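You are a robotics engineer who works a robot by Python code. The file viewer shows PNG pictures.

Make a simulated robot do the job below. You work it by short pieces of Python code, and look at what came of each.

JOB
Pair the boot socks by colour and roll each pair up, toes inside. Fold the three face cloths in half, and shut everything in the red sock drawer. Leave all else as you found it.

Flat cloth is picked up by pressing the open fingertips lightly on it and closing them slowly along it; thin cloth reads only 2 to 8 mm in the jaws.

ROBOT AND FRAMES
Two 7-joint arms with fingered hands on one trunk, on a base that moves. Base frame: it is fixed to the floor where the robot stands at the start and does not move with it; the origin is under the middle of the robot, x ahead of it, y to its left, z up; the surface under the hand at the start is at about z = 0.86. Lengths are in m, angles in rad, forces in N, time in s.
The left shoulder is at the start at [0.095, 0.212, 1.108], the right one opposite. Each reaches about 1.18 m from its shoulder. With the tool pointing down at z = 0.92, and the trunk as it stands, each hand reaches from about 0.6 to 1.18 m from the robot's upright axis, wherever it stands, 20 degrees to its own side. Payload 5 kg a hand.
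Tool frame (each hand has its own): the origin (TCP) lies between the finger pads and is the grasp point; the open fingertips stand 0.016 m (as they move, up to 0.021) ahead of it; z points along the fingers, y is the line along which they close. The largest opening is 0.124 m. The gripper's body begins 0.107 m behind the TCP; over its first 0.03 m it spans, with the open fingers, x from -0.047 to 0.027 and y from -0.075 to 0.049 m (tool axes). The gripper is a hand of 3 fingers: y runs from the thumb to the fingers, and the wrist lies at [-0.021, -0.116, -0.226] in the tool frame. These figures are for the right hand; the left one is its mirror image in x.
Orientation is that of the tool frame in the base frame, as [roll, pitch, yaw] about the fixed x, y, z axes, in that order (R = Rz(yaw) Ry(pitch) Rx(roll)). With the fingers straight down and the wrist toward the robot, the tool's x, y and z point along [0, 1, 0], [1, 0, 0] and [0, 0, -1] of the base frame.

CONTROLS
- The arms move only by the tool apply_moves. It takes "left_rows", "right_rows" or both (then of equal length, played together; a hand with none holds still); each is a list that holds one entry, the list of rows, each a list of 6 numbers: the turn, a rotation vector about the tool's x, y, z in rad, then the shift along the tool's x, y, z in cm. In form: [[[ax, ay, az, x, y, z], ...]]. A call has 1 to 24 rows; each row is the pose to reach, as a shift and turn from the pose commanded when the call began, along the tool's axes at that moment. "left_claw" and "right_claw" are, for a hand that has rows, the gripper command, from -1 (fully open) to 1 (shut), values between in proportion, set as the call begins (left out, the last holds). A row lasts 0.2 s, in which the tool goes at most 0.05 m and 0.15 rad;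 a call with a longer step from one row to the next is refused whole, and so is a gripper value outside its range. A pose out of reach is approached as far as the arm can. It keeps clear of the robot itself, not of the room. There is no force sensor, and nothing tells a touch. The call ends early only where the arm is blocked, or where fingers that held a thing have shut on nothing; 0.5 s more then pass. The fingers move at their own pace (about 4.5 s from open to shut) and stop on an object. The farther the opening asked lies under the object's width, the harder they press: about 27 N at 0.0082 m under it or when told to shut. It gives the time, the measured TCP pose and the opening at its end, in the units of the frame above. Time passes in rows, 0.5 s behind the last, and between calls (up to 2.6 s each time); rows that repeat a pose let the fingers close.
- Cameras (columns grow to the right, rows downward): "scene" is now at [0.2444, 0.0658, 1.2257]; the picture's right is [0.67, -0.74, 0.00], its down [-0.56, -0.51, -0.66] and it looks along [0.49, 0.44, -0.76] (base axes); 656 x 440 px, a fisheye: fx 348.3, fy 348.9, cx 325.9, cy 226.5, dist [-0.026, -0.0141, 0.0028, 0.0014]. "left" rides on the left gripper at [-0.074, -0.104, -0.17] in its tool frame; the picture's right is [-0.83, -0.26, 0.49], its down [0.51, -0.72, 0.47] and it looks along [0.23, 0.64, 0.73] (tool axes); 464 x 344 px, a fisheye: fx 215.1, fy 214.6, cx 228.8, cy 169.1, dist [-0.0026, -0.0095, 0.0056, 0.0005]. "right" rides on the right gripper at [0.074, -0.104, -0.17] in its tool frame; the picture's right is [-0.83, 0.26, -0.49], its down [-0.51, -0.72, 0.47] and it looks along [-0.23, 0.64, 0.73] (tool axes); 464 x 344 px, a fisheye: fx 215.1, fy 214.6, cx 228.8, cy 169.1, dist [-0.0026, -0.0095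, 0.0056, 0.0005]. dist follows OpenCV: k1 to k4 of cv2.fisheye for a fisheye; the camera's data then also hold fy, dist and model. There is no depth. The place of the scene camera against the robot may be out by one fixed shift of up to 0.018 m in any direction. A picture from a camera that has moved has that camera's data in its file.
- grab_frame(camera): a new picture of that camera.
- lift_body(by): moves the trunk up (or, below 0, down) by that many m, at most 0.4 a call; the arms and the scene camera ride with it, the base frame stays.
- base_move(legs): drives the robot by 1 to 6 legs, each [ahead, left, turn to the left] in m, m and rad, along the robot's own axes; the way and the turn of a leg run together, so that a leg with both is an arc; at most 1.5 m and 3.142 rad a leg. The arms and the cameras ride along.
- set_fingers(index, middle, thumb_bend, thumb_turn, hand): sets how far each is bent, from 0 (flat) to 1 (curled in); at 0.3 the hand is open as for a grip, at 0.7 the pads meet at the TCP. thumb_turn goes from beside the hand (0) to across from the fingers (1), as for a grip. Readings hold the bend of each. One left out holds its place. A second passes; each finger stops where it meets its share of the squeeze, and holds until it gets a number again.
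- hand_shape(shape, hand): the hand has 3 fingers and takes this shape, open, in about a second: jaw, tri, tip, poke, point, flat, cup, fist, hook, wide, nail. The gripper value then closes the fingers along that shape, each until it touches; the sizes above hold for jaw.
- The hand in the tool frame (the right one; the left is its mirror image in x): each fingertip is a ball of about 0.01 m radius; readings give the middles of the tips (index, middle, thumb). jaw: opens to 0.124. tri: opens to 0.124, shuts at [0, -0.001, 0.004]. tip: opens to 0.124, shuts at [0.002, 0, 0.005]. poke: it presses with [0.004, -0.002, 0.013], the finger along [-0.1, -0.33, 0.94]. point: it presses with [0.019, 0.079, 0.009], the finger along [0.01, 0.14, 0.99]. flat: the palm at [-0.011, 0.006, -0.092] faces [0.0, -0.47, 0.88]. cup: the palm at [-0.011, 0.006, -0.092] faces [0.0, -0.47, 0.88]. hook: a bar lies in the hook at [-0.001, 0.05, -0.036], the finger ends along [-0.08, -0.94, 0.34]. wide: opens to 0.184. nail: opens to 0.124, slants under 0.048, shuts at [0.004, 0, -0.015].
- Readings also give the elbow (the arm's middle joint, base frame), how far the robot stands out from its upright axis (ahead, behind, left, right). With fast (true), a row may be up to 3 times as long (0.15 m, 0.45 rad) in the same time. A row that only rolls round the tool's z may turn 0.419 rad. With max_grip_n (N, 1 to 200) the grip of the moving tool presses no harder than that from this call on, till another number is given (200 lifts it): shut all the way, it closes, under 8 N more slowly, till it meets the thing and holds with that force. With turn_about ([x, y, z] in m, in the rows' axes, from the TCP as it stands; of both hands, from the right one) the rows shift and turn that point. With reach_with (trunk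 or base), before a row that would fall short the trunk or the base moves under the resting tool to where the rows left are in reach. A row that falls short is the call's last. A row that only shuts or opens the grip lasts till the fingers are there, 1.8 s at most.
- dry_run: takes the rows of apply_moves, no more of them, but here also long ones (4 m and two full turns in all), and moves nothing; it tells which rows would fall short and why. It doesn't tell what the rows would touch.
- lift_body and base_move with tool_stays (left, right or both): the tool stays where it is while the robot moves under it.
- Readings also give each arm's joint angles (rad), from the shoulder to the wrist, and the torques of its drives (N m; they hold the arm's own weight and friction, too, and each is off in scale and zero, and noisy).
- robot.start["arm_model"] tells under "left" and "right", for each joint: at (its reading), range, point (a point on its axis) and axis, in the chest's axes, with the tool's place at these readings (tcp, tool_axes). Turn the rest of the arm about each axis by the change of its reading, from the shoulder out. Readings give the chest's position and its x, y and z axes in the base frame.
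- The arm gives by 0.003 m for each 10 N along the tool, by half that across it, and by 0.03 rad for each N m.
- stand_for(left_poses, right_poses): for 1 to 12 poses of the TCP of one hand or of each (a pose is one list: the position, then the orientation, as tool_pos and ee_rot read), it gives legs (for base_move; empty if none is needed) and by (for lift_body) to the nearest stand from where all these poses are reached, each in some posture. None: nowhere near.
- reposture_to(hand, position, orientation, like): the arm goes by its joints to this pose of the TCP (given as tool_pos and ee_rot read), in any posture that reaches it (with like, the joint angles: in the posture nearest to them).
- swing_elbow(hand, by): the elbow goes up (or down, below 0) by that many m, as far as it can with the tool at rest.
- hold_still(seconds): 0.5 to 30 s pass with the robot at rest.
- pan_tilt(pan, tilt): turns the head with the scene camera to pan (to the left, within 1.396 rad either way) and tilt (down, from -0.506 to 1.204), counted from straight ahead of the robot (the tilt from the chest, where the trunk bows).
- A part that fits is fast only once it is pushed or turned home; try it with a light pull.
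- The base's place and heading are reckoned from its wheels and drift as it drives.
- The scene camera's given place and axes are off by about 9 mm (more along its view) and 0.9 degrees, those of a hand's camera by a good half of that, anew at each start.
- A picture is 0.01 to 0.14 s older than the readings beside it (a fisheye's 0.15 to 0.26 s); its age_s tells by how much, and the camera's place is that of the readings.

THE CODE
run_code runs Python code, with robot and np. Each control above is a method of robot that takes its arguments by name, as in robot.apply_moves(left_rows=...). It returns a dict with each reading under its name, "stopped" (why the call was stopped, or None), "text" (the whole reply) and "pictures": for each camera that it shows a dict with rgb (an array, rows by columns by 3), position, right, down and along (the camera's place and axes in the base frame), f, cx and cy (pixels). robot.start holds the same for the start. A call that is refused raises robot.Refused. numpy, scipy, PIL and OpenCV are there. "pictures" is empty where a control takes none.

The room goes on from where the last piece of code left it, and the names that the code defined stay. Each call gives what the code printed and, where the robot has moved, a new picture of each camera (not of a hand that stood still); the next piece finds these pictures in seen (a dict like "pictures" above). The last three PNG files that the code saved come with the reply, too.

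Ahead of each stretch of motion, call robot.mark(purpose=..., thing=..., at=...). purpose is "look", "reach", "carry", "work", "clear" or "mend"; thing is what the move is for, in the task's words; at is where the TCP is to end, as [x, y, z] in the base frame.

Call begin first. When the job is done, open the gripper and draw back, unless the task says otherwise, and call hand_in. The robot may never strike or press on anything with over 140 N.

Request:
begin()

```text
The code runs in /workdir/runs/start0.
clock: 0.0
left_tool_pos: [0.4208, 0.5532, 0.921]
left_ee_rot: [-3.138, 0.004, 1.578]
left_grip_width: 0.1238
left_shape: jaw
left_bend: [0.3, 0.3, 0.3, 0.97]
left_fingertips: [[-0.0083, 0.0705, 0.0039], [0.0156, 0.0708, 0.0047], [-0.0002, -0.0724, 0.0015]]
left_joint angles: [0.054, 0.895, 1.134, 2.353, 1.307, -1.632, 0.155]
left_joint torques: [6.73, 25.52, 13.81, 2.17, -0.58, 1.39, 0.02]
left_elbow: [-0.0371, 0.6059, 0.8678]
right_tool_pos: [0.698, 0.1182, 0.9544]
right_ee_rot: [-3.138, -0.004, 1.569]
right_grip_width: 0.1238
right_shape: jaw
right_bend: [0.3, 0.3, 0.3, 0.97]
right_fingertips: [[0.0091, 0.0708, 0.004], [-0.016, 0.0724, 0.0046], [0.0004, -0.0718, 0.0017]]
right_joint angles: [2.185, 0.347, -1.417, 1.936, 0.981, -1.696, 1.506]
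right_joint torques: [31.56, -0.87, 11.96, -7.74, -1.09, 0.21, -0.16]
right_elbow: [0.5573, -0.3411, 1.115]
trunk travel left (down, up): [-0.298, 0.266]
robot x, y, heading: [-0.0033, -0.0, 0.0]
stands out: [0.79, 0.29, 0.69, 0.41]
chest position: [0.0782, 0.0, 1.1197]
chest axes: [[0.8184, -0.0001, -0.5747], [0.0001, 1.0, 0.0], [0.5747, 0.0, 0.8184]]
head pan, tilt: [0.737, 0.857]
at 0 s; pictures: scene, right, left
```

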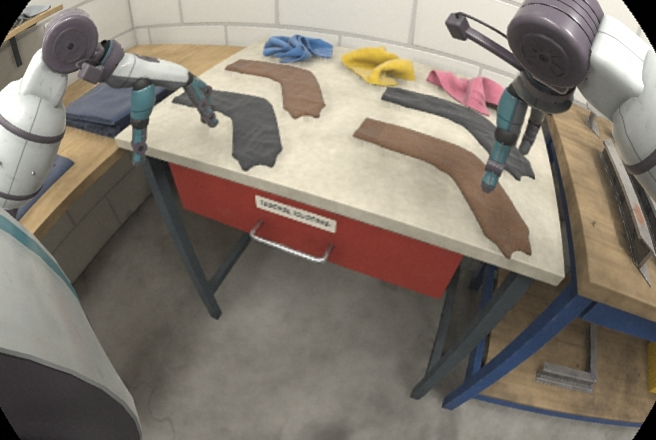

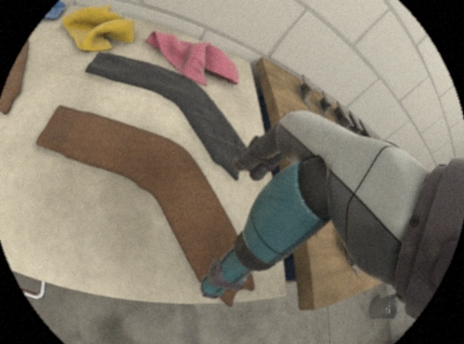

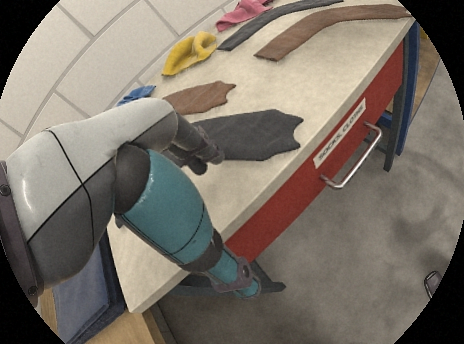

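```python
import cv2, os, time
from PIL import Image
print(os.getcwd())
print(robot.start.keys())
for k,v in robot.start['pictures'].items():
    print(k, {a:(b if a!='rgb' else b.shape) for a,b in v.items()})
print(robot.start['arm_model'])
def save(img,name,scale=2):
    im=cv2.resize(img,None,fx=scale,fy=scale,interpolation=cv2.INTER_CUBIC)
    Image.fromarray(im).save(name)
P0=robot.start['pictures']
save(P0['scene']['rgb'],'s.png',2.5)
save(P0['right']['rgb'],'r.png',3)
save(P0['left']['rgb'],'l.png',3)
print([m for m in dir(robot) if not m.startswith('_')])
```

```text
/workdir/runs/start0
dict_keys(['stopped', 'text', 'clock', 'left_tool_pos', 'left_ee_rot', 'left_grip_width', 'left_shape', 'left_bend', 'left_fingertips', 'left_joint angles', 'left_joint torques', 'left_elbow', 'right_tool_pos', 'right_ee_rot', 'right_grip_width', 'right_shape', 'right_bend', 'right_fingertips', 'right_joint angles', 'right_joint torques', 'right_elbow', 'trunk travel left (down, up)', 'robot x, y, heading', 'stands out', 'chest position', 'chest axes', 'head pan, tilt', 'pictures', 'arm_model'])
scene {'position': array([0.2444, 0.0658, 1.2257]), 'right': array([ 0.6719, -0.7407,  0.    ]), 'down': array([-0.5597, -0.5076, -0.655 ]), 'along': array([ 0.4852,  0.4401, -0.7556]), 'f': 348.3, 'cx': 325.9, 'cy': 226.5, 'fy': 348.9, 'dist': array([-0.026 , -0.0141,  0.0028,  0.0014]), 'model': 'fisheye', 'age_s': 0.198, 'rgb': (440, 656, 3)}
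right {'position': array([0.5946, 0.1919, 1.1243]), 'right': array([ 0.2619, -0.8329,  0.4875]), 'down': array([-0.7247, -0.5035, -0.4706]), 'along': array([ 0.6374, -0.23  , -0.7355]), 'f': 215.1, 'cx': 228.8, 'cy': 169.1, 'fy': 214.6, 'dist': array([-0.0026, -0.0095,  0.0056,  0.0005]), 'model': 'fisheye', 'age_s': 0.211, 'rgb': (344, 464, 3)}
left {'position': array([0.3179, 0.48  , 1.0918]), 'right': array([-0.2579, -0.8334, -0.4889]), 'down': array([-0.7265,  0.5009, -0.4705]), 'along': array([ 0.6369,  0.2338, -0.7346]), 'f': 215.1, 'cx': 228.8, 'cy': 169.1, 'fy': 214.6, 'dist': array([-0.0026, -0.0095,  0.0056,  0.0005]), 'model': 'fisheye', 'age_s': 0.192, 'rgb': (344, 464, 3)}
{'left': {'at': [0.05428, 0.89588, 1.13429, 2.35201, 1.30795, -1.63171, 0.15568], 'range': [[-1.15192, 2.96706], [-0.40143, 2.56563], [-2.56563, 2.56563], [0.03491, 2.51327], [-2.86234, 2.86234], [-2.00713, 2.00713], [-3.00197, 3.00197]], 'point': [[0.02, 0.128, 0.0], [0.02, 0.2117, 0.0], [0.0249, 0.3238, -0.0895], [0.05, 0.6056, -0.2723], [0.0957, 0.6189, -0.1345], [0.1704, 0.5746, 0.153], [0.2226, 0.5746, 0.1359]], 'axis': [[0.0, -1.0, 0.0], [0.9985, 0.0, 0.0543], [-0.0339, -0.7808, 0.6239], [0.9228, -0.2642, -0.2804], [-0.2486, 0.1477, -0.9573], [-0.0445, -0.989, -0.1411], [-0.9506, -0.0015, 0.3103]], 'slides': [False, False, False, False, False, False, False], 'tcp': [0.3945, 0.5533, 0.0345], 'tool_axes': [[-0.0037, 1.0, -0.0065], [0.8199, 0.0067, 0.5725], [0.5725, -0.0032, -0.8199]]}, 'right': {'at': [2.18602, 0.34732, -1.41686, 1.9354, 0.98088, -1.69646, 1.50587], 'range': [[-1.15192, 2.96706], [-0.40143, 2.56563], [-2.56563, 2.56563], [0.03491, 2.51327], [-2.86234, 2.86234], [-2.00713, 2.00713], [-3.00197, 3.00197]], 'point': [[0.02, -0.1279, 0.0], [0.02, -0.2117, 0.0], [0.1302, -0.2606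, 0.0779], [0.3941, -0.3412, 0.2711], [0.4081, -0.2009, 0.3082], [0.3781, 0.0963, 0.3396], [0.4304, 0.0964, 0.3225]], 'axis': [[0.0, -1.0, 0.0], [0.5771, 0.0, -0.8167], [0.7679, -0.3403, 0.5427], [-0.6129, -0.1441, 0.7769], [-0.0999, 0.9895, 0.1047], [0.3105, -0.069, 0.9481], [0.9504, 0.0022, -0.3111]], 'slides': [False, False, False, False, False, False, False], 'tcp': [0.602, 0.1183, 0.2209], 'tool_axes': [[-0.0008, 1.0, 0.0047], [0.8204, -0.002, 0.5718], [0.5718, 0.0043, -0.8204]]}}
['Refused', 'start']
at 0 s; pictures: s.png, r.png, l.png
```

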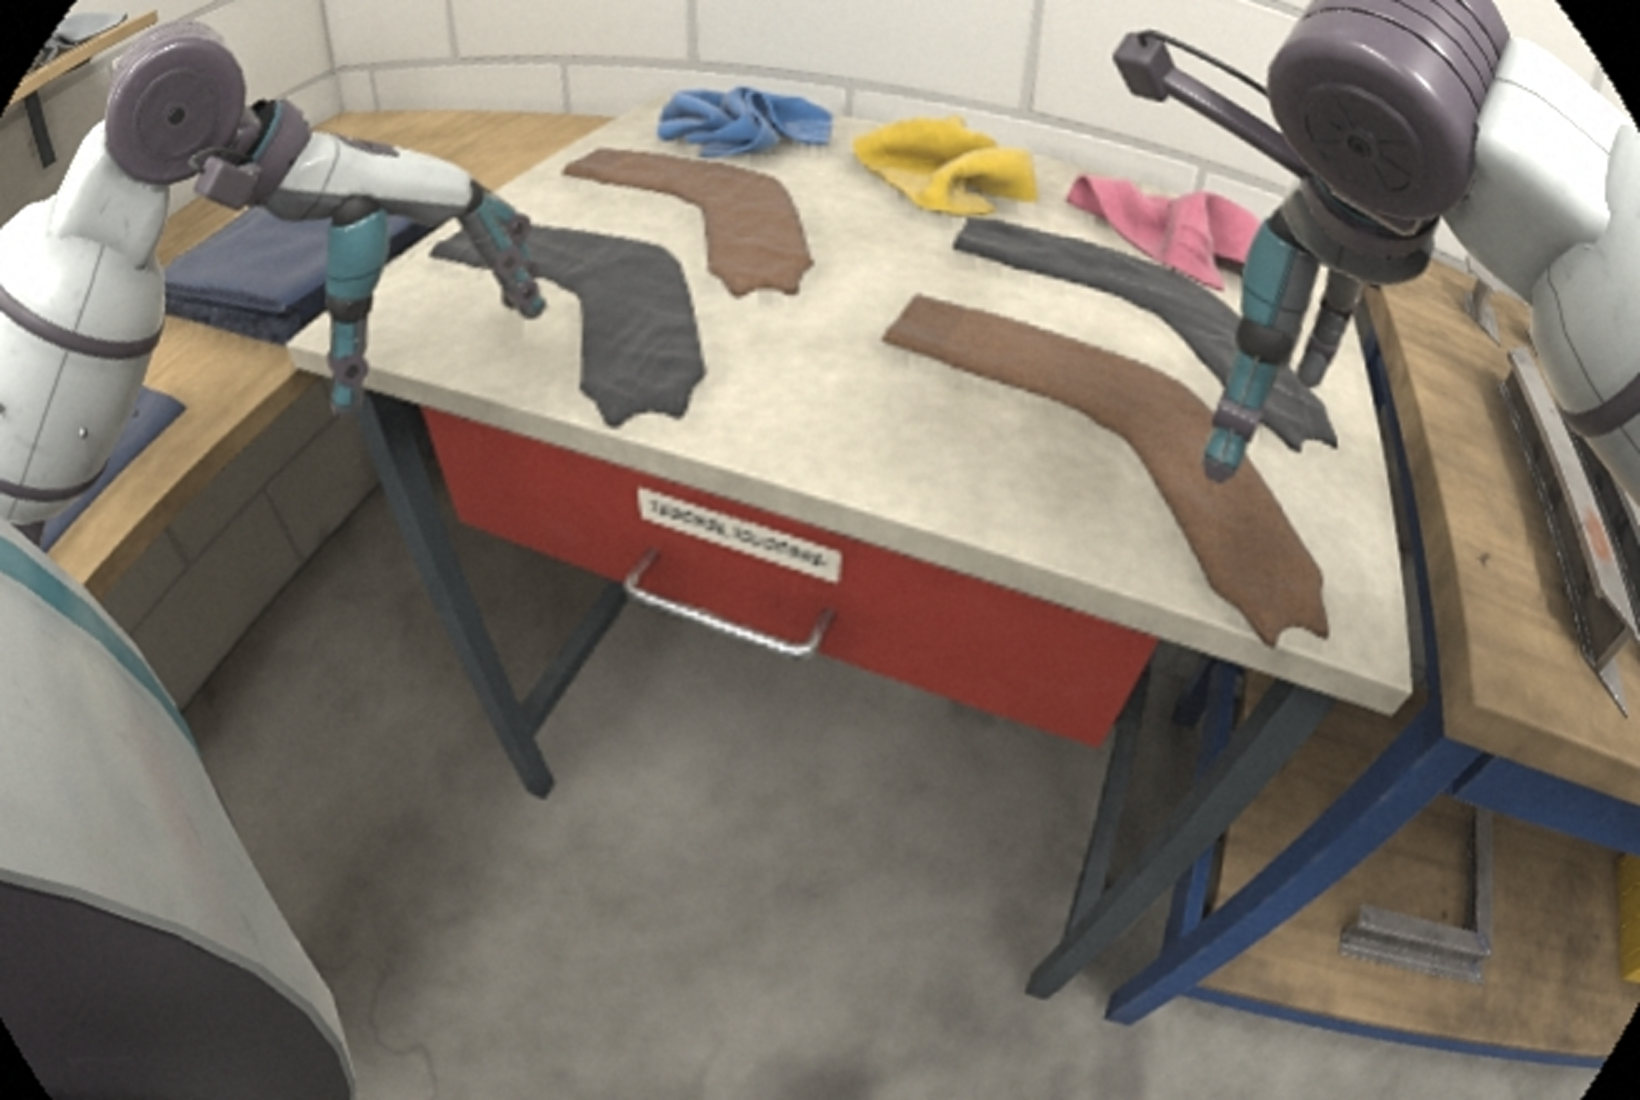

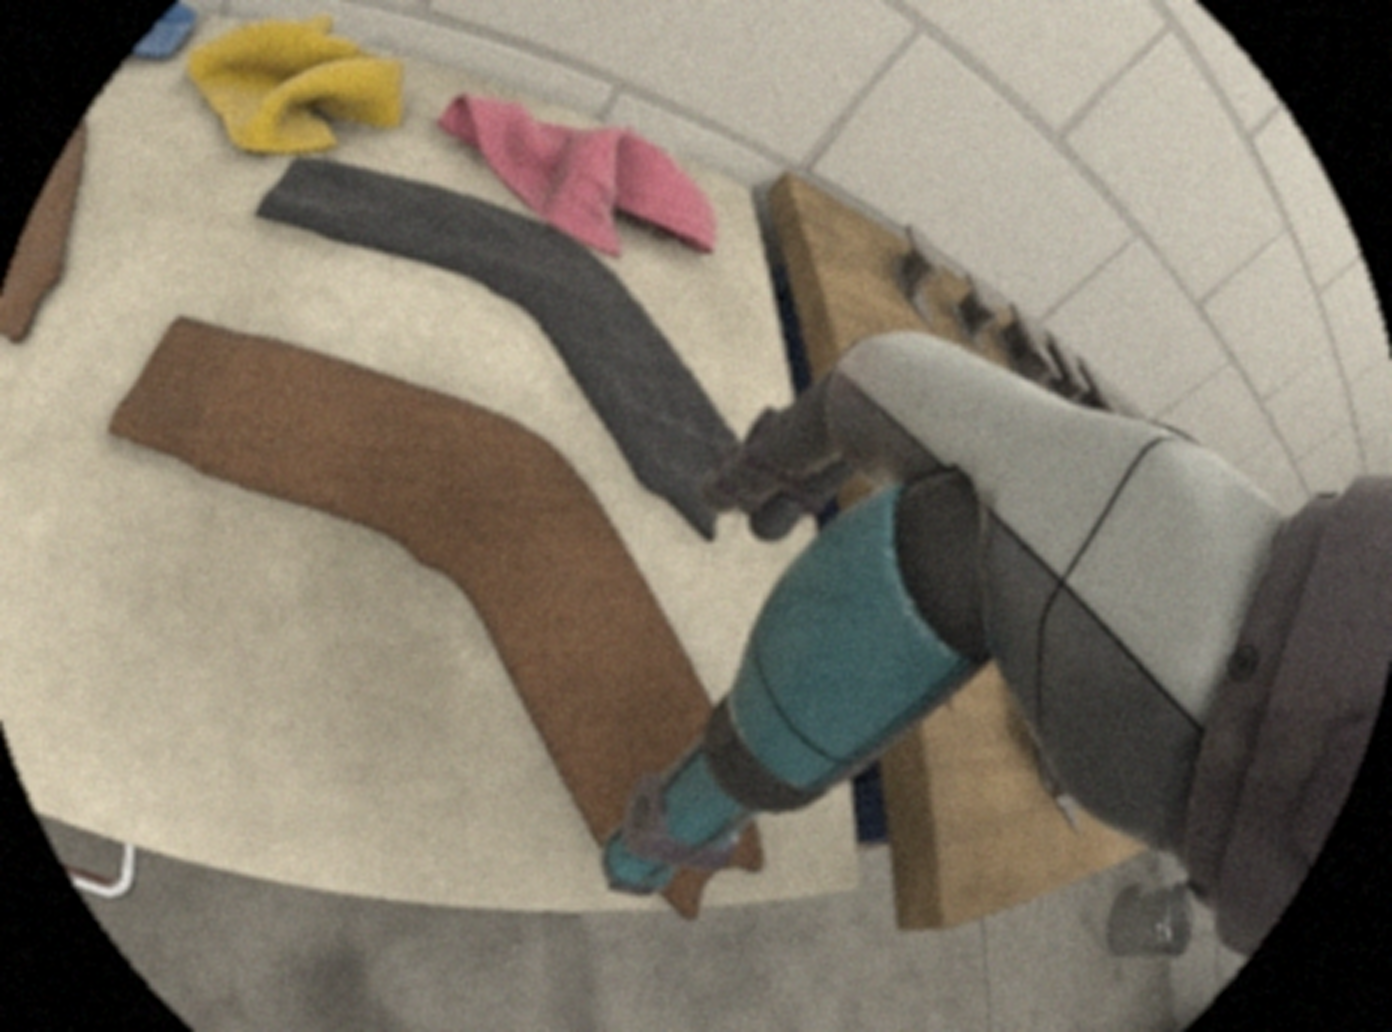

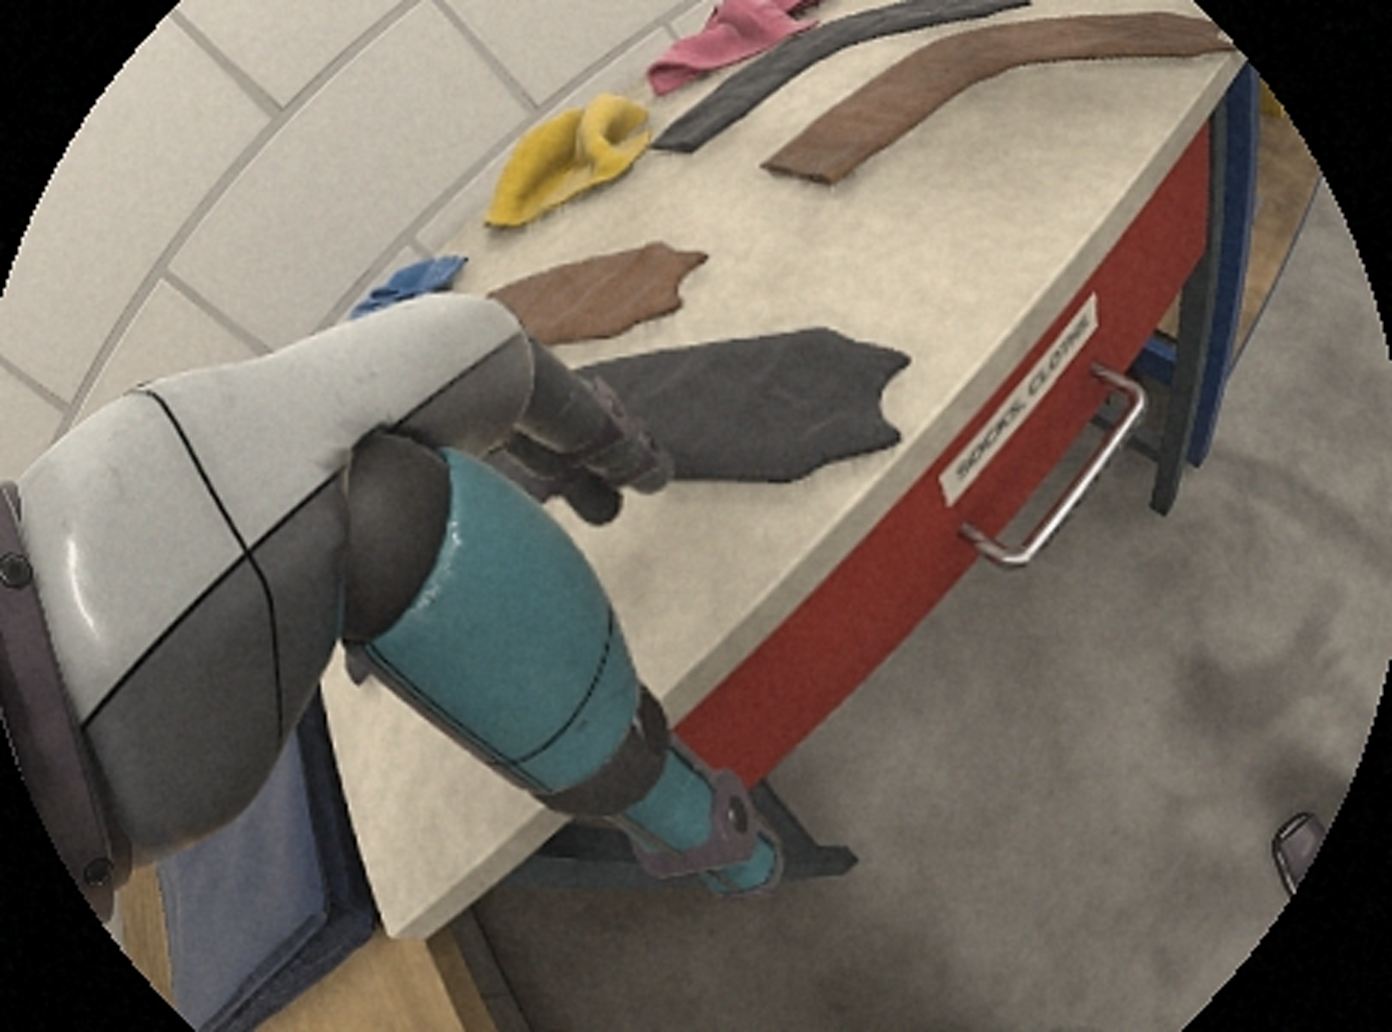

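```python
from scipy.spatial.transform import Rotation as Rot
def proj(cam,P):
    P=np.asarray(P,float); d=P-cam['position']
    x=d@cam['right'];y=d@cam['down'];z=d@cam['along']
    r=np.hypot(x,y); th=np.arctan2(r,z); k=cam['dist']
    td=th*(1+k[0]*th**2+k[1]*th**4+k[2]*th**6+k[3]*th**8)
    s=td/np.maximum(r,1e-9)
    return np.stack([cam['cx']+cam['f']*x*s, cam['cy']+cam['fy']*y*s],-1)
def ray(cam,u,v):
    x=(u-cam['cx'])/cam['f'];y=(v-cam['cy'])/cam['fy'];td=np.hypot(x,y);k=cam['dist'];th=td
    for _ in range(20):
        f=th*(1+k[0]*th**2+k[1]*th**4+k[2]*th**6+k[3]*th**8)-td
        th-=f/(1+3*k[0]*th**2+5*k[1]*th**4+7*k[2]*th**6+9*k[3]*th**8)
    s=np.sin(th)/max(td,1e-9)
    d=cam['right']*x*s+cam['down']*y*s+cam['along']*np.cos(th)
    return d/np.linalg.norm(d)
def onz(cam,u,v,z):
    d=ray(cam,u,v); return cam['position']+d*(z-cam['position'][2])/d[2]
def tri(obs):
    A=np.zeros((3,3));b=np.zeros(3)
    for cam,u,v in obs:
        d=ray(cam,u,v);M=np.eye(3)-np.outer(d,d);A+=M;b+=M@cam['position']
    p=np.linalg.solve(A,b)
    return p,[np.round(proj(c,p)-[u,v],1) for c,u,v in obs]
S,R_,L_=P0['scene'],P0['right'],P0['left']
pts={
'brownR cuff near':[(S,884/2.5,340/2.5),(R_,110/3,430/3),(L_,833/3,181/3)],
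'brownR cuff far':[(S,918/2.5,296/2.5),(R_,181/3,318/3),(L_,763/3,166/3)],
'greyR cuff near':[(S,953/2.5,246/2.5),(R_,257/3,213/3),(L_,692/3,151/3)],
'greyR cuff far':[(S,970/2.5,220/2.5),(R_,298/3,159/3),(L_,652/3,147/3)],
'greyL toe1':[(S,613/2.5,427/2.5),(L_,901/3,438/3)],
'greyL toe2':[(S,683/2.5,417/2.5),(L_,910/3,359/3)],
'table FL':[(S,290/2.5,345/2.5),(L_,388/3,934/3)],
'table FR':[(S,1410/2.5,690/2.5),(R_,857/3,887/3)],
'brownR toe1':[(S,1273/2.5,646/2.5),(R_,692/3,918/3)],
'handle L':[(S,632/2.5,588/2.5),(L_,1015/3,562/3)],
'handle R':[(S,805/2.5,652/2.5),(L_,1141/3,398/3),(R_,120/3,890/3)],
'handle baseL':[(S,654/2.5,555/2.5),(L_,966/3,528/3)],
'handle baseR':[(S,830/2.5,613/2.5),(L_,1097/3,368/3)],
}
for k,o in pts.items():
    o=[(c,u-0.5+0.2,v-0.5+0.2) for c,u,v in o]
    p,e=tri(o);print(k,np.round(p,3),e)
```

```text
brownR cuff near [0.68  0.383 0.867] [array([ 4. , -1.8]), array([-3.5, -1.4]), array([1.9, 2.8])]
brownR cuff far [0.753 0.406 0.864] [array([ 3.7, -1.8]), array([-3.3, -2. ]), array([2.2, 2.6])]
greyR cuff near [0.846 0.437 0.865] [array([ 3.1, -1.6]), array([-2.7, -2.6]), array([2.6, 2.3])]
greyR cuff far [0.91  0.461 0.864] [array([ 2.8, -2.3]), array([-2.4, -2.1]), array([2.7, 2.4])]
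greyL toe1 [0.476 0.451 0.872] [array([ 1.1, -1.9]), array([1.6, 2.4])]
greyL toe2 [0.514 0.426 0.87 ] [array([ 0.8, -1.7]), array([1.4, 1.8])]
table FL [0.358 0.791 0.868] [array([ 1.6, -0.7]), array([-0. ,  2.3])]
table FR [ 0.658 -0.053  0.852] [array([ 2. , -0.9]), array([-2.1,  0.7])]
brownR toe1 [0.619 0.042 0.855] [array([ 1.8, -0.3]), array([-2.1,  0.4])]
handle L [0.448 0.422 0.759] [array([ 1.7, -2. ]), array([1.4, 2.6])]
handle R [0.496 0.293 0.751] [array([ 4.7, -1.3]), array([0.2, 2.5]), array([-2.3,  0.9])]
handle baseL [0.48  0.434 0.759] [array([ 1.9, -2.5]), array([1.7, 2.9])]
handle baseR [0.525 0.304 0.76 ] [array([ 1.6, -2.4]), array([1.5, 2.2])]
at 0 s; pictures: none, as the robot has not moved
```

```python
TH=0.342
T0=np.array([0.508,0.369,0.0])  # middle of the front edge
eu=np.array([np.cos(TH),np.sin(TH),0]); ev=np.array([-np.sin(TH),np.cos(TH),0]); ez=np.array([0,0,1.])
ZT=0.86
def T2B(u,v,z): return T0+eu*u+ev*v+ez*z
def B2T(p): 
    d=np.asarray(p)-T0; return np.array([d@eu,d@ev,d[2]])
def ortho(cam,ur=(-0.1,0.7),vr=(-0.55,0.55),ppm=1200,z=None,grid=0.05,name=None):
    z=ZT if z is None else z
    W=int((vr[1]-vr[0])*ppm);H=int((ur[1]-ur[0])*ppm)
    vv=vr[1]-(np.arange(W)+.5)/ppm; uu=ur[1]-(np.arange(H)+.5)/ppm
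    V,U=np.meshgrid(vv,uu)
    P=T0+U[...,None]*eu+V[...,None]*ev+z*ez
    px=proj(cam,P).astype(np.float32)
    im=cv2.remap(cam['rgb'],px[...,0],px[...,1],cv2.INTER_CUBIC)
    im=np.ascontiguousarray(im)
    if grid:
        ov=im.copy()
        for u in np.arange(np.ceil(ur[0]/grid)*grid,ur[1],grid):
            y=int((ur[1]-u)*ppm);cv2.line(ov,(0,y),(W,y),(0,255,255),1)
        for v in np.arange(np.ceil(vr[0]/grid)*grid,vr[1],grid):
            x=int((vr[1]-v)*ppm);cv2.line(ov,(x,0),(x,H),(0,255,255),1)
        im=cv2.addWeighted(im,0.75,ov,0.25,0)
        for u in np.arange(np.ceil(ur[0]/grid)*grid,ur[1],grid):
            y=int((ur[1]-u)*ppm);cv2.putText(im,'%.2f'%u,(2,y-2),0,0.45,(255,0,0),1,cv2.LINE_AA)
        for v in np.arange(np.ceil(vr[0]/grid)*grid,vr[1],grid):
            x=int((vr[1]-v)*ppm);cv2.putText(im,'%.2f'%v,(x-15,12),0,0.42,(255,0,0),1,cv2.LINE_AA)
    if name: Image.fromarray(im).save(name)
    return im
ortho(S,name='os.png');ortho(R_,name='or.png');ortho(L_,name='ol.png');
```

```text
at 0 s; pictures: os.png, or.png, ol.png
```

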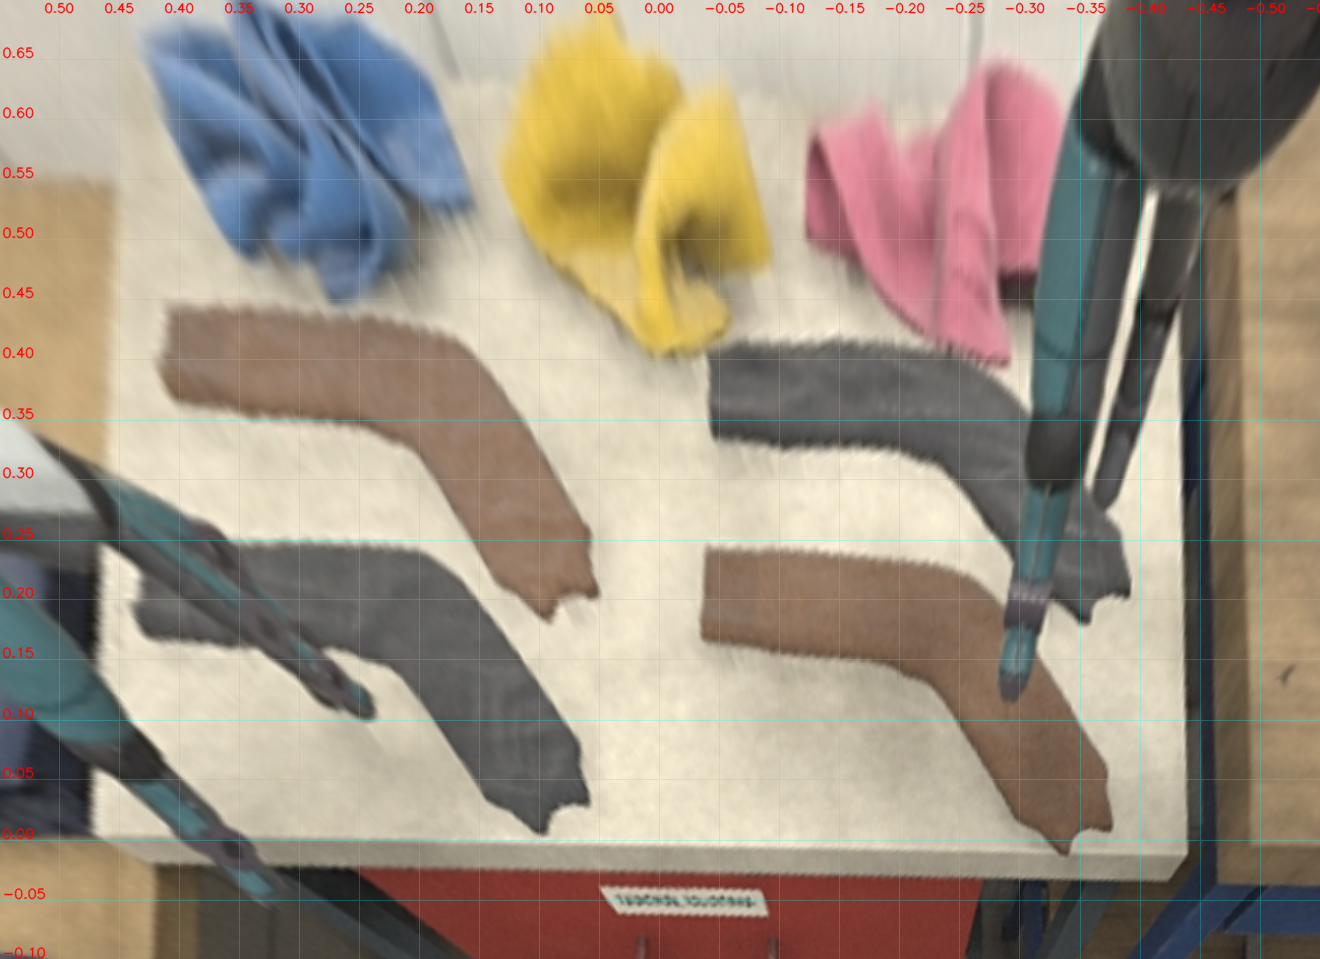

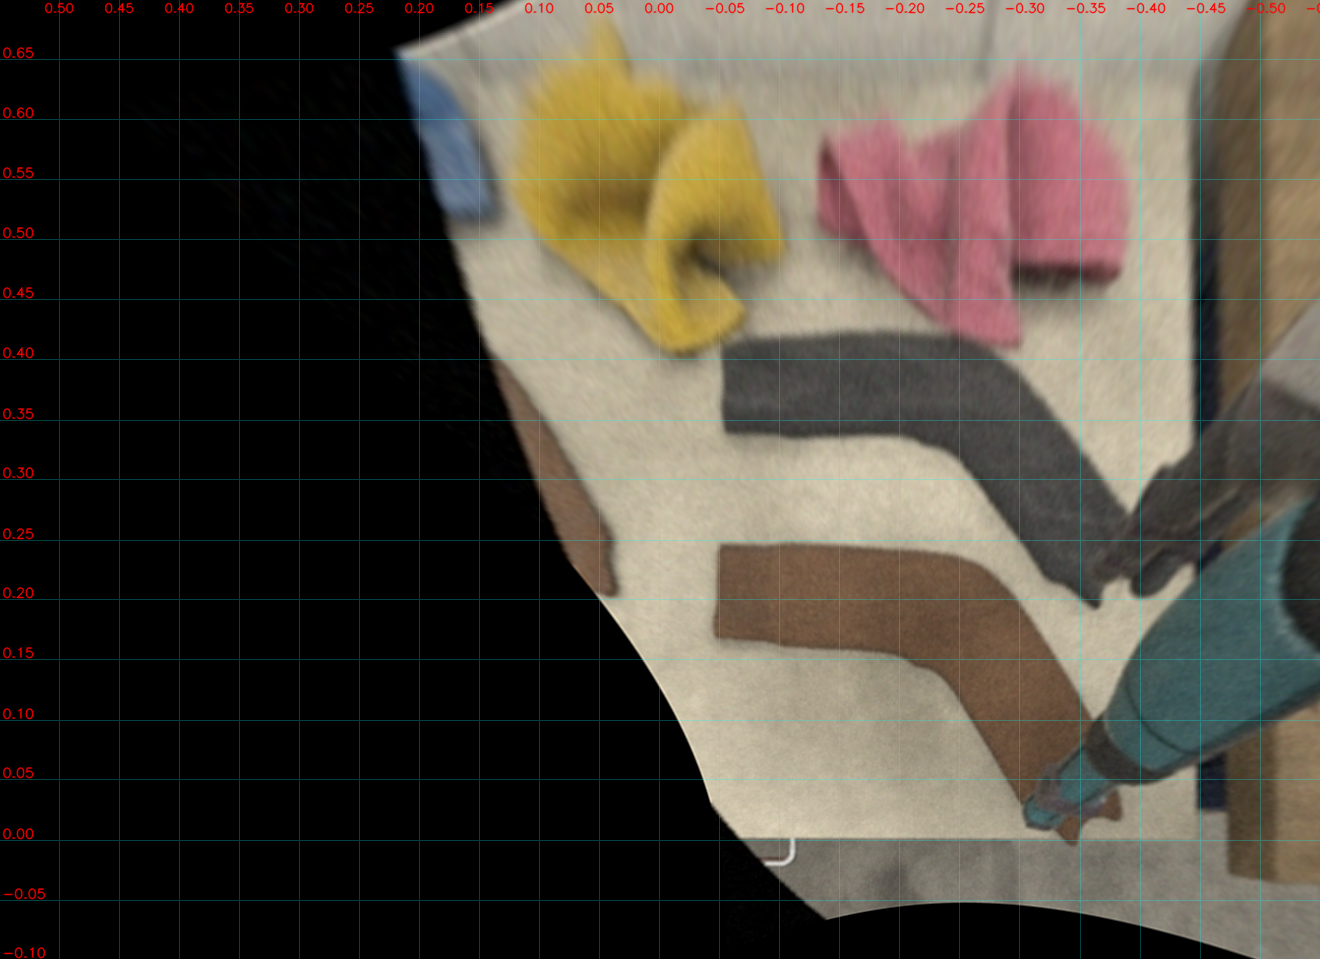

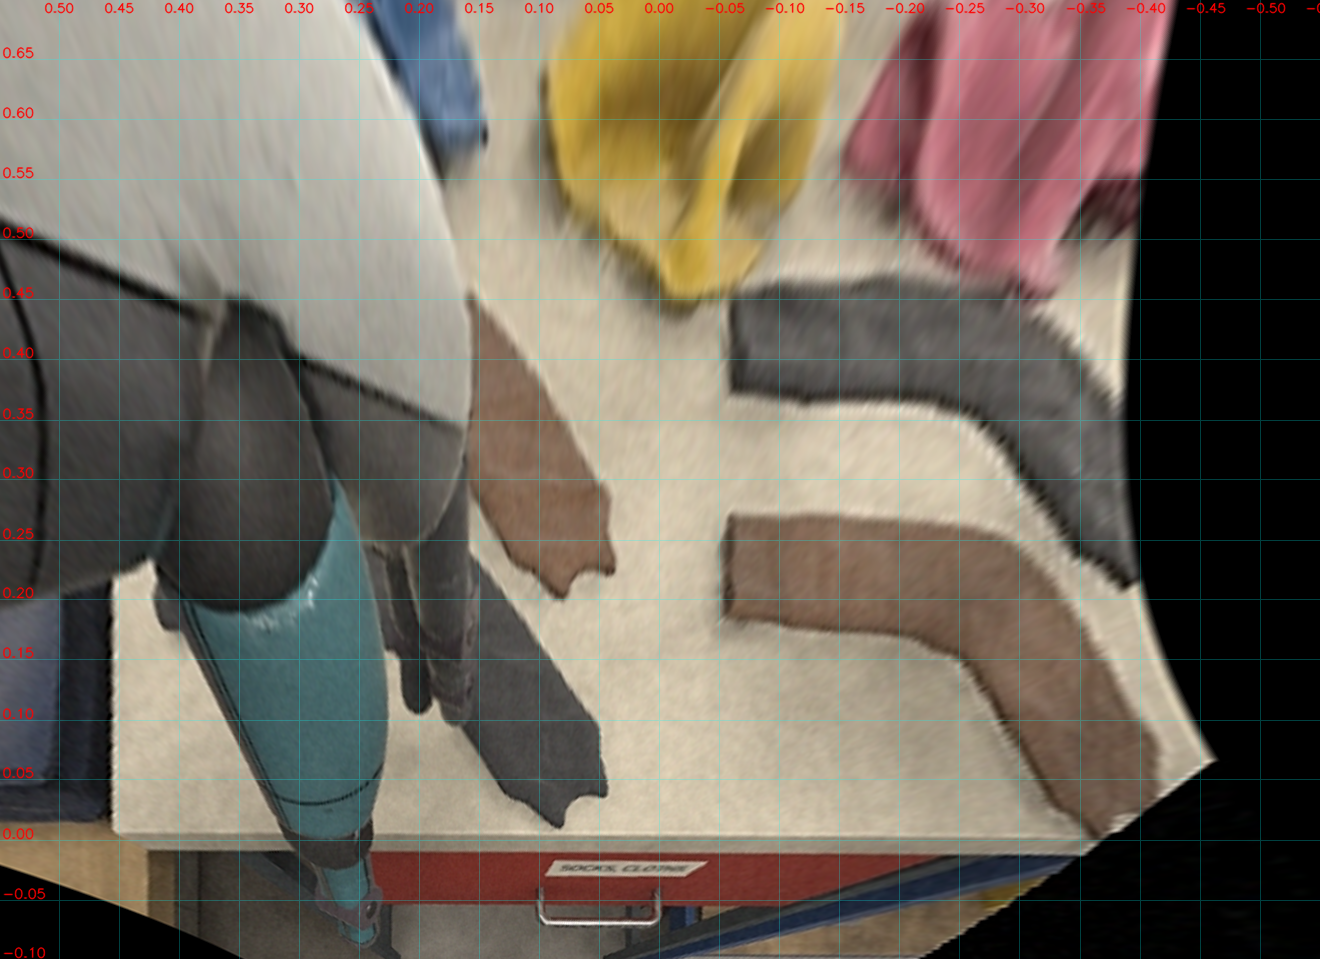

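```python
AM=robot.start['arm_model']
ST=dict(robot.start)
def rpy2R(r): return Rot.from_euler('xyz',r).as_matrix()
def R2rpy(R): return Rot.from_matrix(R).as_euler('xyz')
def fk_chest(hand,q):
    m=AM[hand];R=np.eye(3);t=np.zeros(3);pts=[];axs=[]
    for i in range(7):
        a=np.array(m['axis'][i]);a=a/np.linalg.norm(a);p=np.array(m['point'][i])
        pts.append(R@p+t);axs.append(R@a)
        Ri=Rot.from_rotvec(a*(q[i]-m['at'][i])).as_matrix()
        t=t+R@(p-Ri@p);R=R@Ri
    TA=np.array(m['tool_axes']).T
    U,_,Vt=np.linalg.svd(TA);TA=U@Vt
    return R@np.array(m['tcp'])+t,R@TA,np.array(pts),np.array(axs)
def chest(st=None):
    st=st or ST
    return np.array(st['chest position']),np.array(st['chest axes']).T
def fk(hand,q,ch=None):
    c,C=ch or chest();p,R,pts,axs=fk_chest(hand,q)
    return c+C@p,C@R,c+pts@C.T,axs@C.T
for h in('left','right'):
    p,R,pts,axs=fk(h,ST[h+'_joint angles']);print(p,R2rpy(R),ST[h+'_tool_pos']);print(pts.round(3))
def Rtool(psi,pitch=0,side=0):
    # psi: heading of tool y in the table frame (deg); pitch>0: wrist goes forward (toward +y); side: about tool y
    a=TH+np.radians(psi);y=np.array([np.cos(a),np.sin(a),0]);z=np.array([0,0,-1.]);x=np.cross(y,z)
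    R=np.stack([x,y,z],1)
    return R@Rot.from_rotvec([np.radians(pitch),0,0]).as_matrix()@Rot.from_rotvec([0,np.radians(side),0]).as_matrix()
print(Rtool(-np.degrees(TH),30).round(2))
def pose6(u,v,z,psi,pitch=0,side=0): return list(T2B(u,v,z))+list(R2rpy(Rtool(psi,pitch,side)))
Lp=[pose6(.375,-.08,.88,-90),pose6(.205,.40,.88,-90),pose6(.40,.38,.88,-90),pose6(.205,-.08,.88,-90),pose6(.52,.3,.88,0)]
Rp=[pose6(.24,-.35,.88,33),pose6(.06,.11,.88,33),pose6(.24,.1,.88,33),pose6(.05,-.33,.88,33),pose6(.5,-.35,.88,0)]
r=robot.stand_for(left_poses=Lp,right_poses=Rp);print(r['text'])
print(B2T([0,0,0]),B2T(ST['left_elbow']),B2T(ST['left_tool_pos']),B2T(ST['right_tool_pos']))
```

```text
[0.42065525 0.5531006  0.9208105 ] [-3.13853301e+00  2.31062637e-03  1.57709262e+00] [0.4208, 0.5532, 0.921]
[[ 0.095  0.128  1.108]
 [ 0.095  0.212  1.108]
 [ 0.047  0.324  1.032]
 [-0.038  0.605  0.868]
 [ 0.079  0.619  0.954]
 [ 0.305  0.574  1.147]
 [ 0.338  0.574  1.103]]
[0.69728737 0.11861207 0.95382454] [-3.1369965  -0.00454684  1.56977011] [0.698, 0.1182, 0.9544]
[[ 0.095 -0.128  1.108]
 [ 0.095 -0.212  1.108]
 [ 0.23  -0.261  1.108]
 [ 0.557 -0.341  1.115]
 [ 0.589 -0.201  1.137]
 [ 0.583  0.096  1.18 ]
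 [ 0.615  0.097  1.136]]
[[ 0.    0.87 -0.5 ]
 [ 1.    0.    0.  ]
 [ 0.   -0.5  -0.87]]
legs: [[0.15, 0.225, 0.0]]
by: 0.0
[-0.60233183 -0.17726072  0.        ] [-0.43408136  0.40599137  0.8678    ] [-0.02037437  0.20277664  0.921     ] [ 0.09488502 -0.29999579  0.9544    ]
at 0 s; pictures: scene
```

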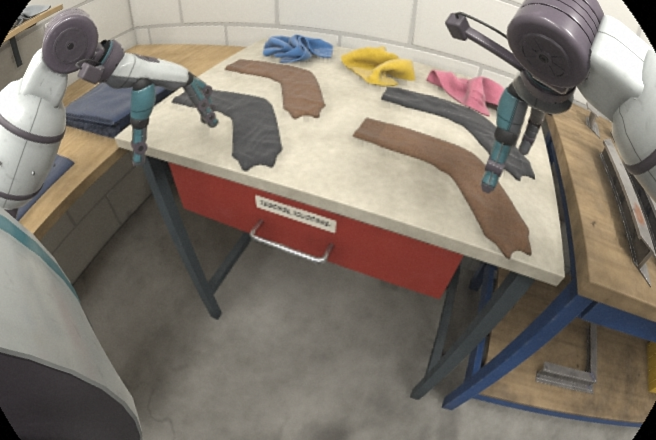

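```python
from scipy.optimize import least_squares
def rodr(a,t):
    K=np.array([[0,-a[2],a[1]],[a[2],0,-a[0]],[-a[1],a[0],0]]);return np.eye(3)+np.sin(t)*K+(1-np.cos(t))*K@K
MD={}
for h in('left','right'):
    m=AM[h];A=np.array(m['axis']);A/=np.linalg.norm(A,axis=1)[:,None]
    U,_,Vt=np.linalg.svd(np.array(m['tool_axes']).T)
    MD[h]=dict(A=A,P=np.array(m['point']),at=np.array(m['at']),TA=U@Vt,tcp=np.array(m['tcp']),rng=np.array(m['range']))
def fk_chest(hand,q):
    m=MD[hand];R=np.eye(3);t=np.zeros(3);pts=np.zeros((7,3));axs=np.zeros((7,3))
    for i in range(7):
        a=m['A'][i];p=m['P'][i];pts[i]=R@p+t;axs[i]=R@a
        Ri=rodr(a,q[i]-m['at'][i]);t=t+R@(p-Ri@p);R=R@Ri
    return R@m['tcp']+t,R@m['TA'],pts,axs
def ik(hand,p,R,q0,ch=None,it=60,center=0.03):
    q=np.array(q0,float);rng=MD[hand]['rng'];mid=rng.mean(1);half=(rng[:,1]-rng[:,0])/2
    for k in range(it):
        pp,RR,pts,axs=fk(hand,q,ch)
        e=np.r_[p-pp,0.3*Rot.from_matrix(R@RR.T).as_rotvec()]
        J=np.vstack([np.cross(axs,pp-pts).T,0.3*axs.T])
        Ji=J.T@np.linalg.inv(J@J.T+1e-4*np.eye(6))
        x=(q-mid)/half
        dq=Ji@e+(np.eye(7)-Ji@J)@(-center*10*x**5)*(k<it-8)
        n=np.abs(dq).max()
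        if n>0.3:dq*=0.3/n
        q=np.clip(q+dq,rng[:,0],rng[:,1])
    pp,RR,pts,axs=fk(hand,q,ch)
    err=np.linalg.norm(np.r_[p-pp,0.3*Rot.from_matrix(R@RR.T).as_rotvec()])
    return q,err,np.minimum(q-rng[:,0],rng[:,1]-q).min(),pts
def mkchest(u,v,z,pitch):
    return T2B(u,v,z),Rot.from_euler('ZY',[TH,pitch]).as_matrix()
tests=[('left',.375,-.08,.88,-90,0),('left',.205,.40,.88,-90,0),('left',.205,-.08,.88,-90,0),('left',.52,.3,.88,0,0),
('right',.24,-.35,.88,33,0),('right',.06,.11,.88,33,0),('right',.06,.11,.88,33,35),('right',.02,.08,.88,33,-50),('right',.2,.35,.88,90,0),('right',.2,.35,.88,90,35),('right',.2,.3,.90,90,-28),('right',.05,-.33,.88,33,0),('right',.05,-.33,.88,33,35),('right',.2,-.1,.88,90,35),('right',.5,-.35,.88,0,0),('right',.05,-.12,.88,0,0)]
qn={'left':np.array([1.0,0.9,0.0,1.9,0,-1.2,0]),'right':np.array([1.0,0.9,0.0,1.9,0,-1.2,0])}
for cu,cz,cp in[(-.5,1.12,.61),(-.42,1.12,.61),(-.5,1.3,.5),(-.42,1.3,.5),(-.35,1.38,.4)]:
    ch=mkchest(cu,0,cz,cp);out=[]
    for h,u,v,z,psi,pi in tests:
        best=None
        for q0 in(qn[h],ST[h+'_joint angles']):
            q,e,mg,pts=ik(h,T2B(u,v,z),Rtool(psi,pi),q0,ch)
            s=mg if e<0.002 else -e*10
            if best is None or s>best:best=s
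        out.append(round(float(best),2))
    print(cu,cz,out)
```

```text
-0.5 1.12 [0.46, 0.44, 0.7, 0.62, 0.85, 0.4, 0.47, 0.06, 0.31, -1.11, 0.53, 0.33, 0.4, 0.44, 0.72, 0.17]
-0.42 1.12 [0.64, 0.5, 0.74, 0.65, 0.63, 0.23, 0.48, -0.6, 0.39, 0.06, 0.62, 0.15, 0.38, 0.45, 0.85, -0.12]
-0.5 1.3 [0.37, 0.56, 0.77, 0.42, 0.93, 0.49, 0.58, 0.33, 0.28, -1.23, 0.56, 0.42, 0.61, 0.58, 0.56, 0.26]
-0.42 1.3 [0.62, 0.62, 0.84, 0.9, 0.71, 0.32, 0.58, 0.21, 0.38, 0.03, 0.57, 0.25, 0.44, 0.59, 1.06, 0.09]
-0.35 1.38 [0.7, 0.71, 0.76, 0.96, 0.62, 0.29, 0.58, 0.32, 0.42, 0.09, 0.6, 0.22, 0.36, 0.63, 1.17, 0.07]
at 0 s; pictures: none, as the robot has not moved
```

```python
def upd(r):
    for k,v in r.items():
        if k!='pictures': ST[k]=v
    if r.get('stopped'): print('STOPPED:',r['stopped'])
    return r
def show():
    for h in('left','right'):
        print(h,'T',B2T(ST[h+'_tool_pos']).round(4),'w',ST[h+'_grip_width'],'elbow',B2T(ST[h+'_elbow']).round(2),'q',ST[h+'_joint angles'])
robot.mark(purpose='reach',thing='boot socks',at=list(T2B(0.375,-0.08,1.12)))
r=upd(robot.lift_body(by=0.2));print(r['text']);show()
```

```text
clock: 3.0
left_tool_pos: [0.422, 0.5534, 1.1201]
left_ee_rot: [-3.138, 0.004, 1.576]
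left_grip_width: 0.1238
left_shape: jaw
left_bend: [0.3, 0.3, 0.3, 0.97]
left_fingertips: [[-0.0083, 0.0705, 0.0039], [0.0156, 0.0708, 0.0047], [-0.0002, -0.0724, 0.0015]]
left_joint angles: [-0.014, 0.92, 0.955, 2.293, 1.223, -1.681, 0.164]
left_joint torques: [11.21, 29.38, 14.16, 2.84, -0.53, 1.11, 0.13]
left_elbow: [-0.0239, 0.6098, 1.053]
right_tool_pos: [0.6989, 0.1185, 1.153]
right_ee_rot: [-3.138, -0.002, 1.572]
right_grip_width: 0.1238
right_shape: jaw
right_bend: [0.3, 0.3, 0.3, 0.97]
right_fingertips: [[0.0091, 0.0708, 0.004], [-0.016, 0.0724, 0.0046], [0.0004, -0.0718, 0.0017]]
right_joint angles: [1.573, 0.215, -1.023, 1.829, 0.641, -1.913, 1.155]
right_joint torques: [31.55, -4.78, 9.59, -3.59, -0.79, 0.32, -0.22]
right_elbow: [0.5029, -0.2838, 1.167]
trunk travel left (down, up): [-0.498, 0.066]
robot x, y, heading: [-0.0033, -0.0, 0.0]
stands out: [0.79, 0.26, 0.7, 0.36]
chest position: [0.0326, 0.0002, 1.3167]
chest axes: [[0.9398, -0.0002, -0.3419], [0.0001, 1.0, -0.0002], [0.3419, 0.0002, 0.9398]]
head pan, tilt: [0.737, 0.857]
left T [-0.0192  0.2026  1.1201] w 0.1238 elbow [-0.42  0.41  1.05] q [-0.014, 0.92, 0.955, 2.293, 1.223, -1.681, 0.164]
right T [ 0.0958 -0.3     1.153 ] w 0.1238 elbow [-0.22 -0.61  1.17] q [1.573, 0.215, -1.023, 1.829, 0.641, -1.913, 1.155]
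at 3 s; pictures: scene, right, left
```

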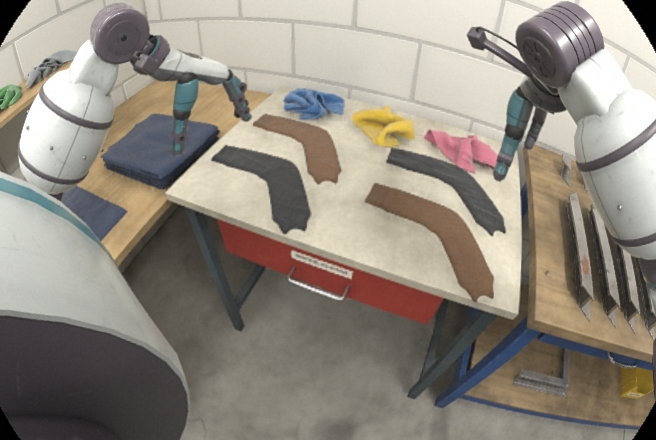

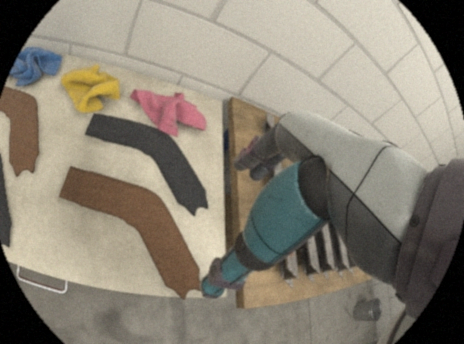

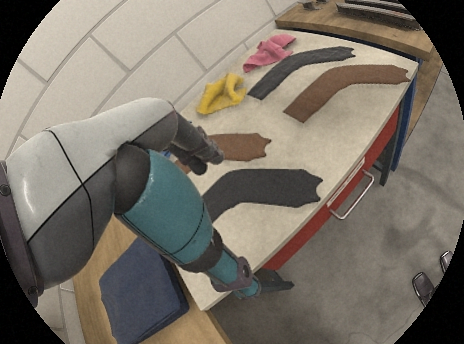

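```python
P1=dict(seen);S1=P1['scene']
print({k:v for k,v in S1.items() if k!='rgb'})
a=cv2.resize(S['rgb'][0:120,0:160],None,fx=5,fy=5,interpolation=cv2.INTER_CUBIC)
b=cv2.resize(S1['rgb'][20:140,0:160],None,fx=5,fy=5,interpolation=cv2.INTER_CUBIC)
Image.fromarray(np.hstack([a,b])).save('a.png')
save(S1['rgb'],'s.png',2.5)
ortho(P1['right'],name='or.png');
```

```text
{'position': array([0.1744, 0.0661, 1.4443]), 'right': array([ 6.718e-01, -7.407e-01, -2.000e-04]), 'down': array([-0.5601, -0.5078, -0.6545]), 'along': array([ 0.4847,  0.4399, -0.756 ]), 'f': 348.3, 'cx': 325.9, 'cy': 226.5, 'fy': 348.9, 'dist': array([-0.026 , -0.0141,  0.0028,  0.0014]), 'model': 'fisheye', 'age_s': 0.228}
at 3 s; pictures: a.png, s.png, or.png
```

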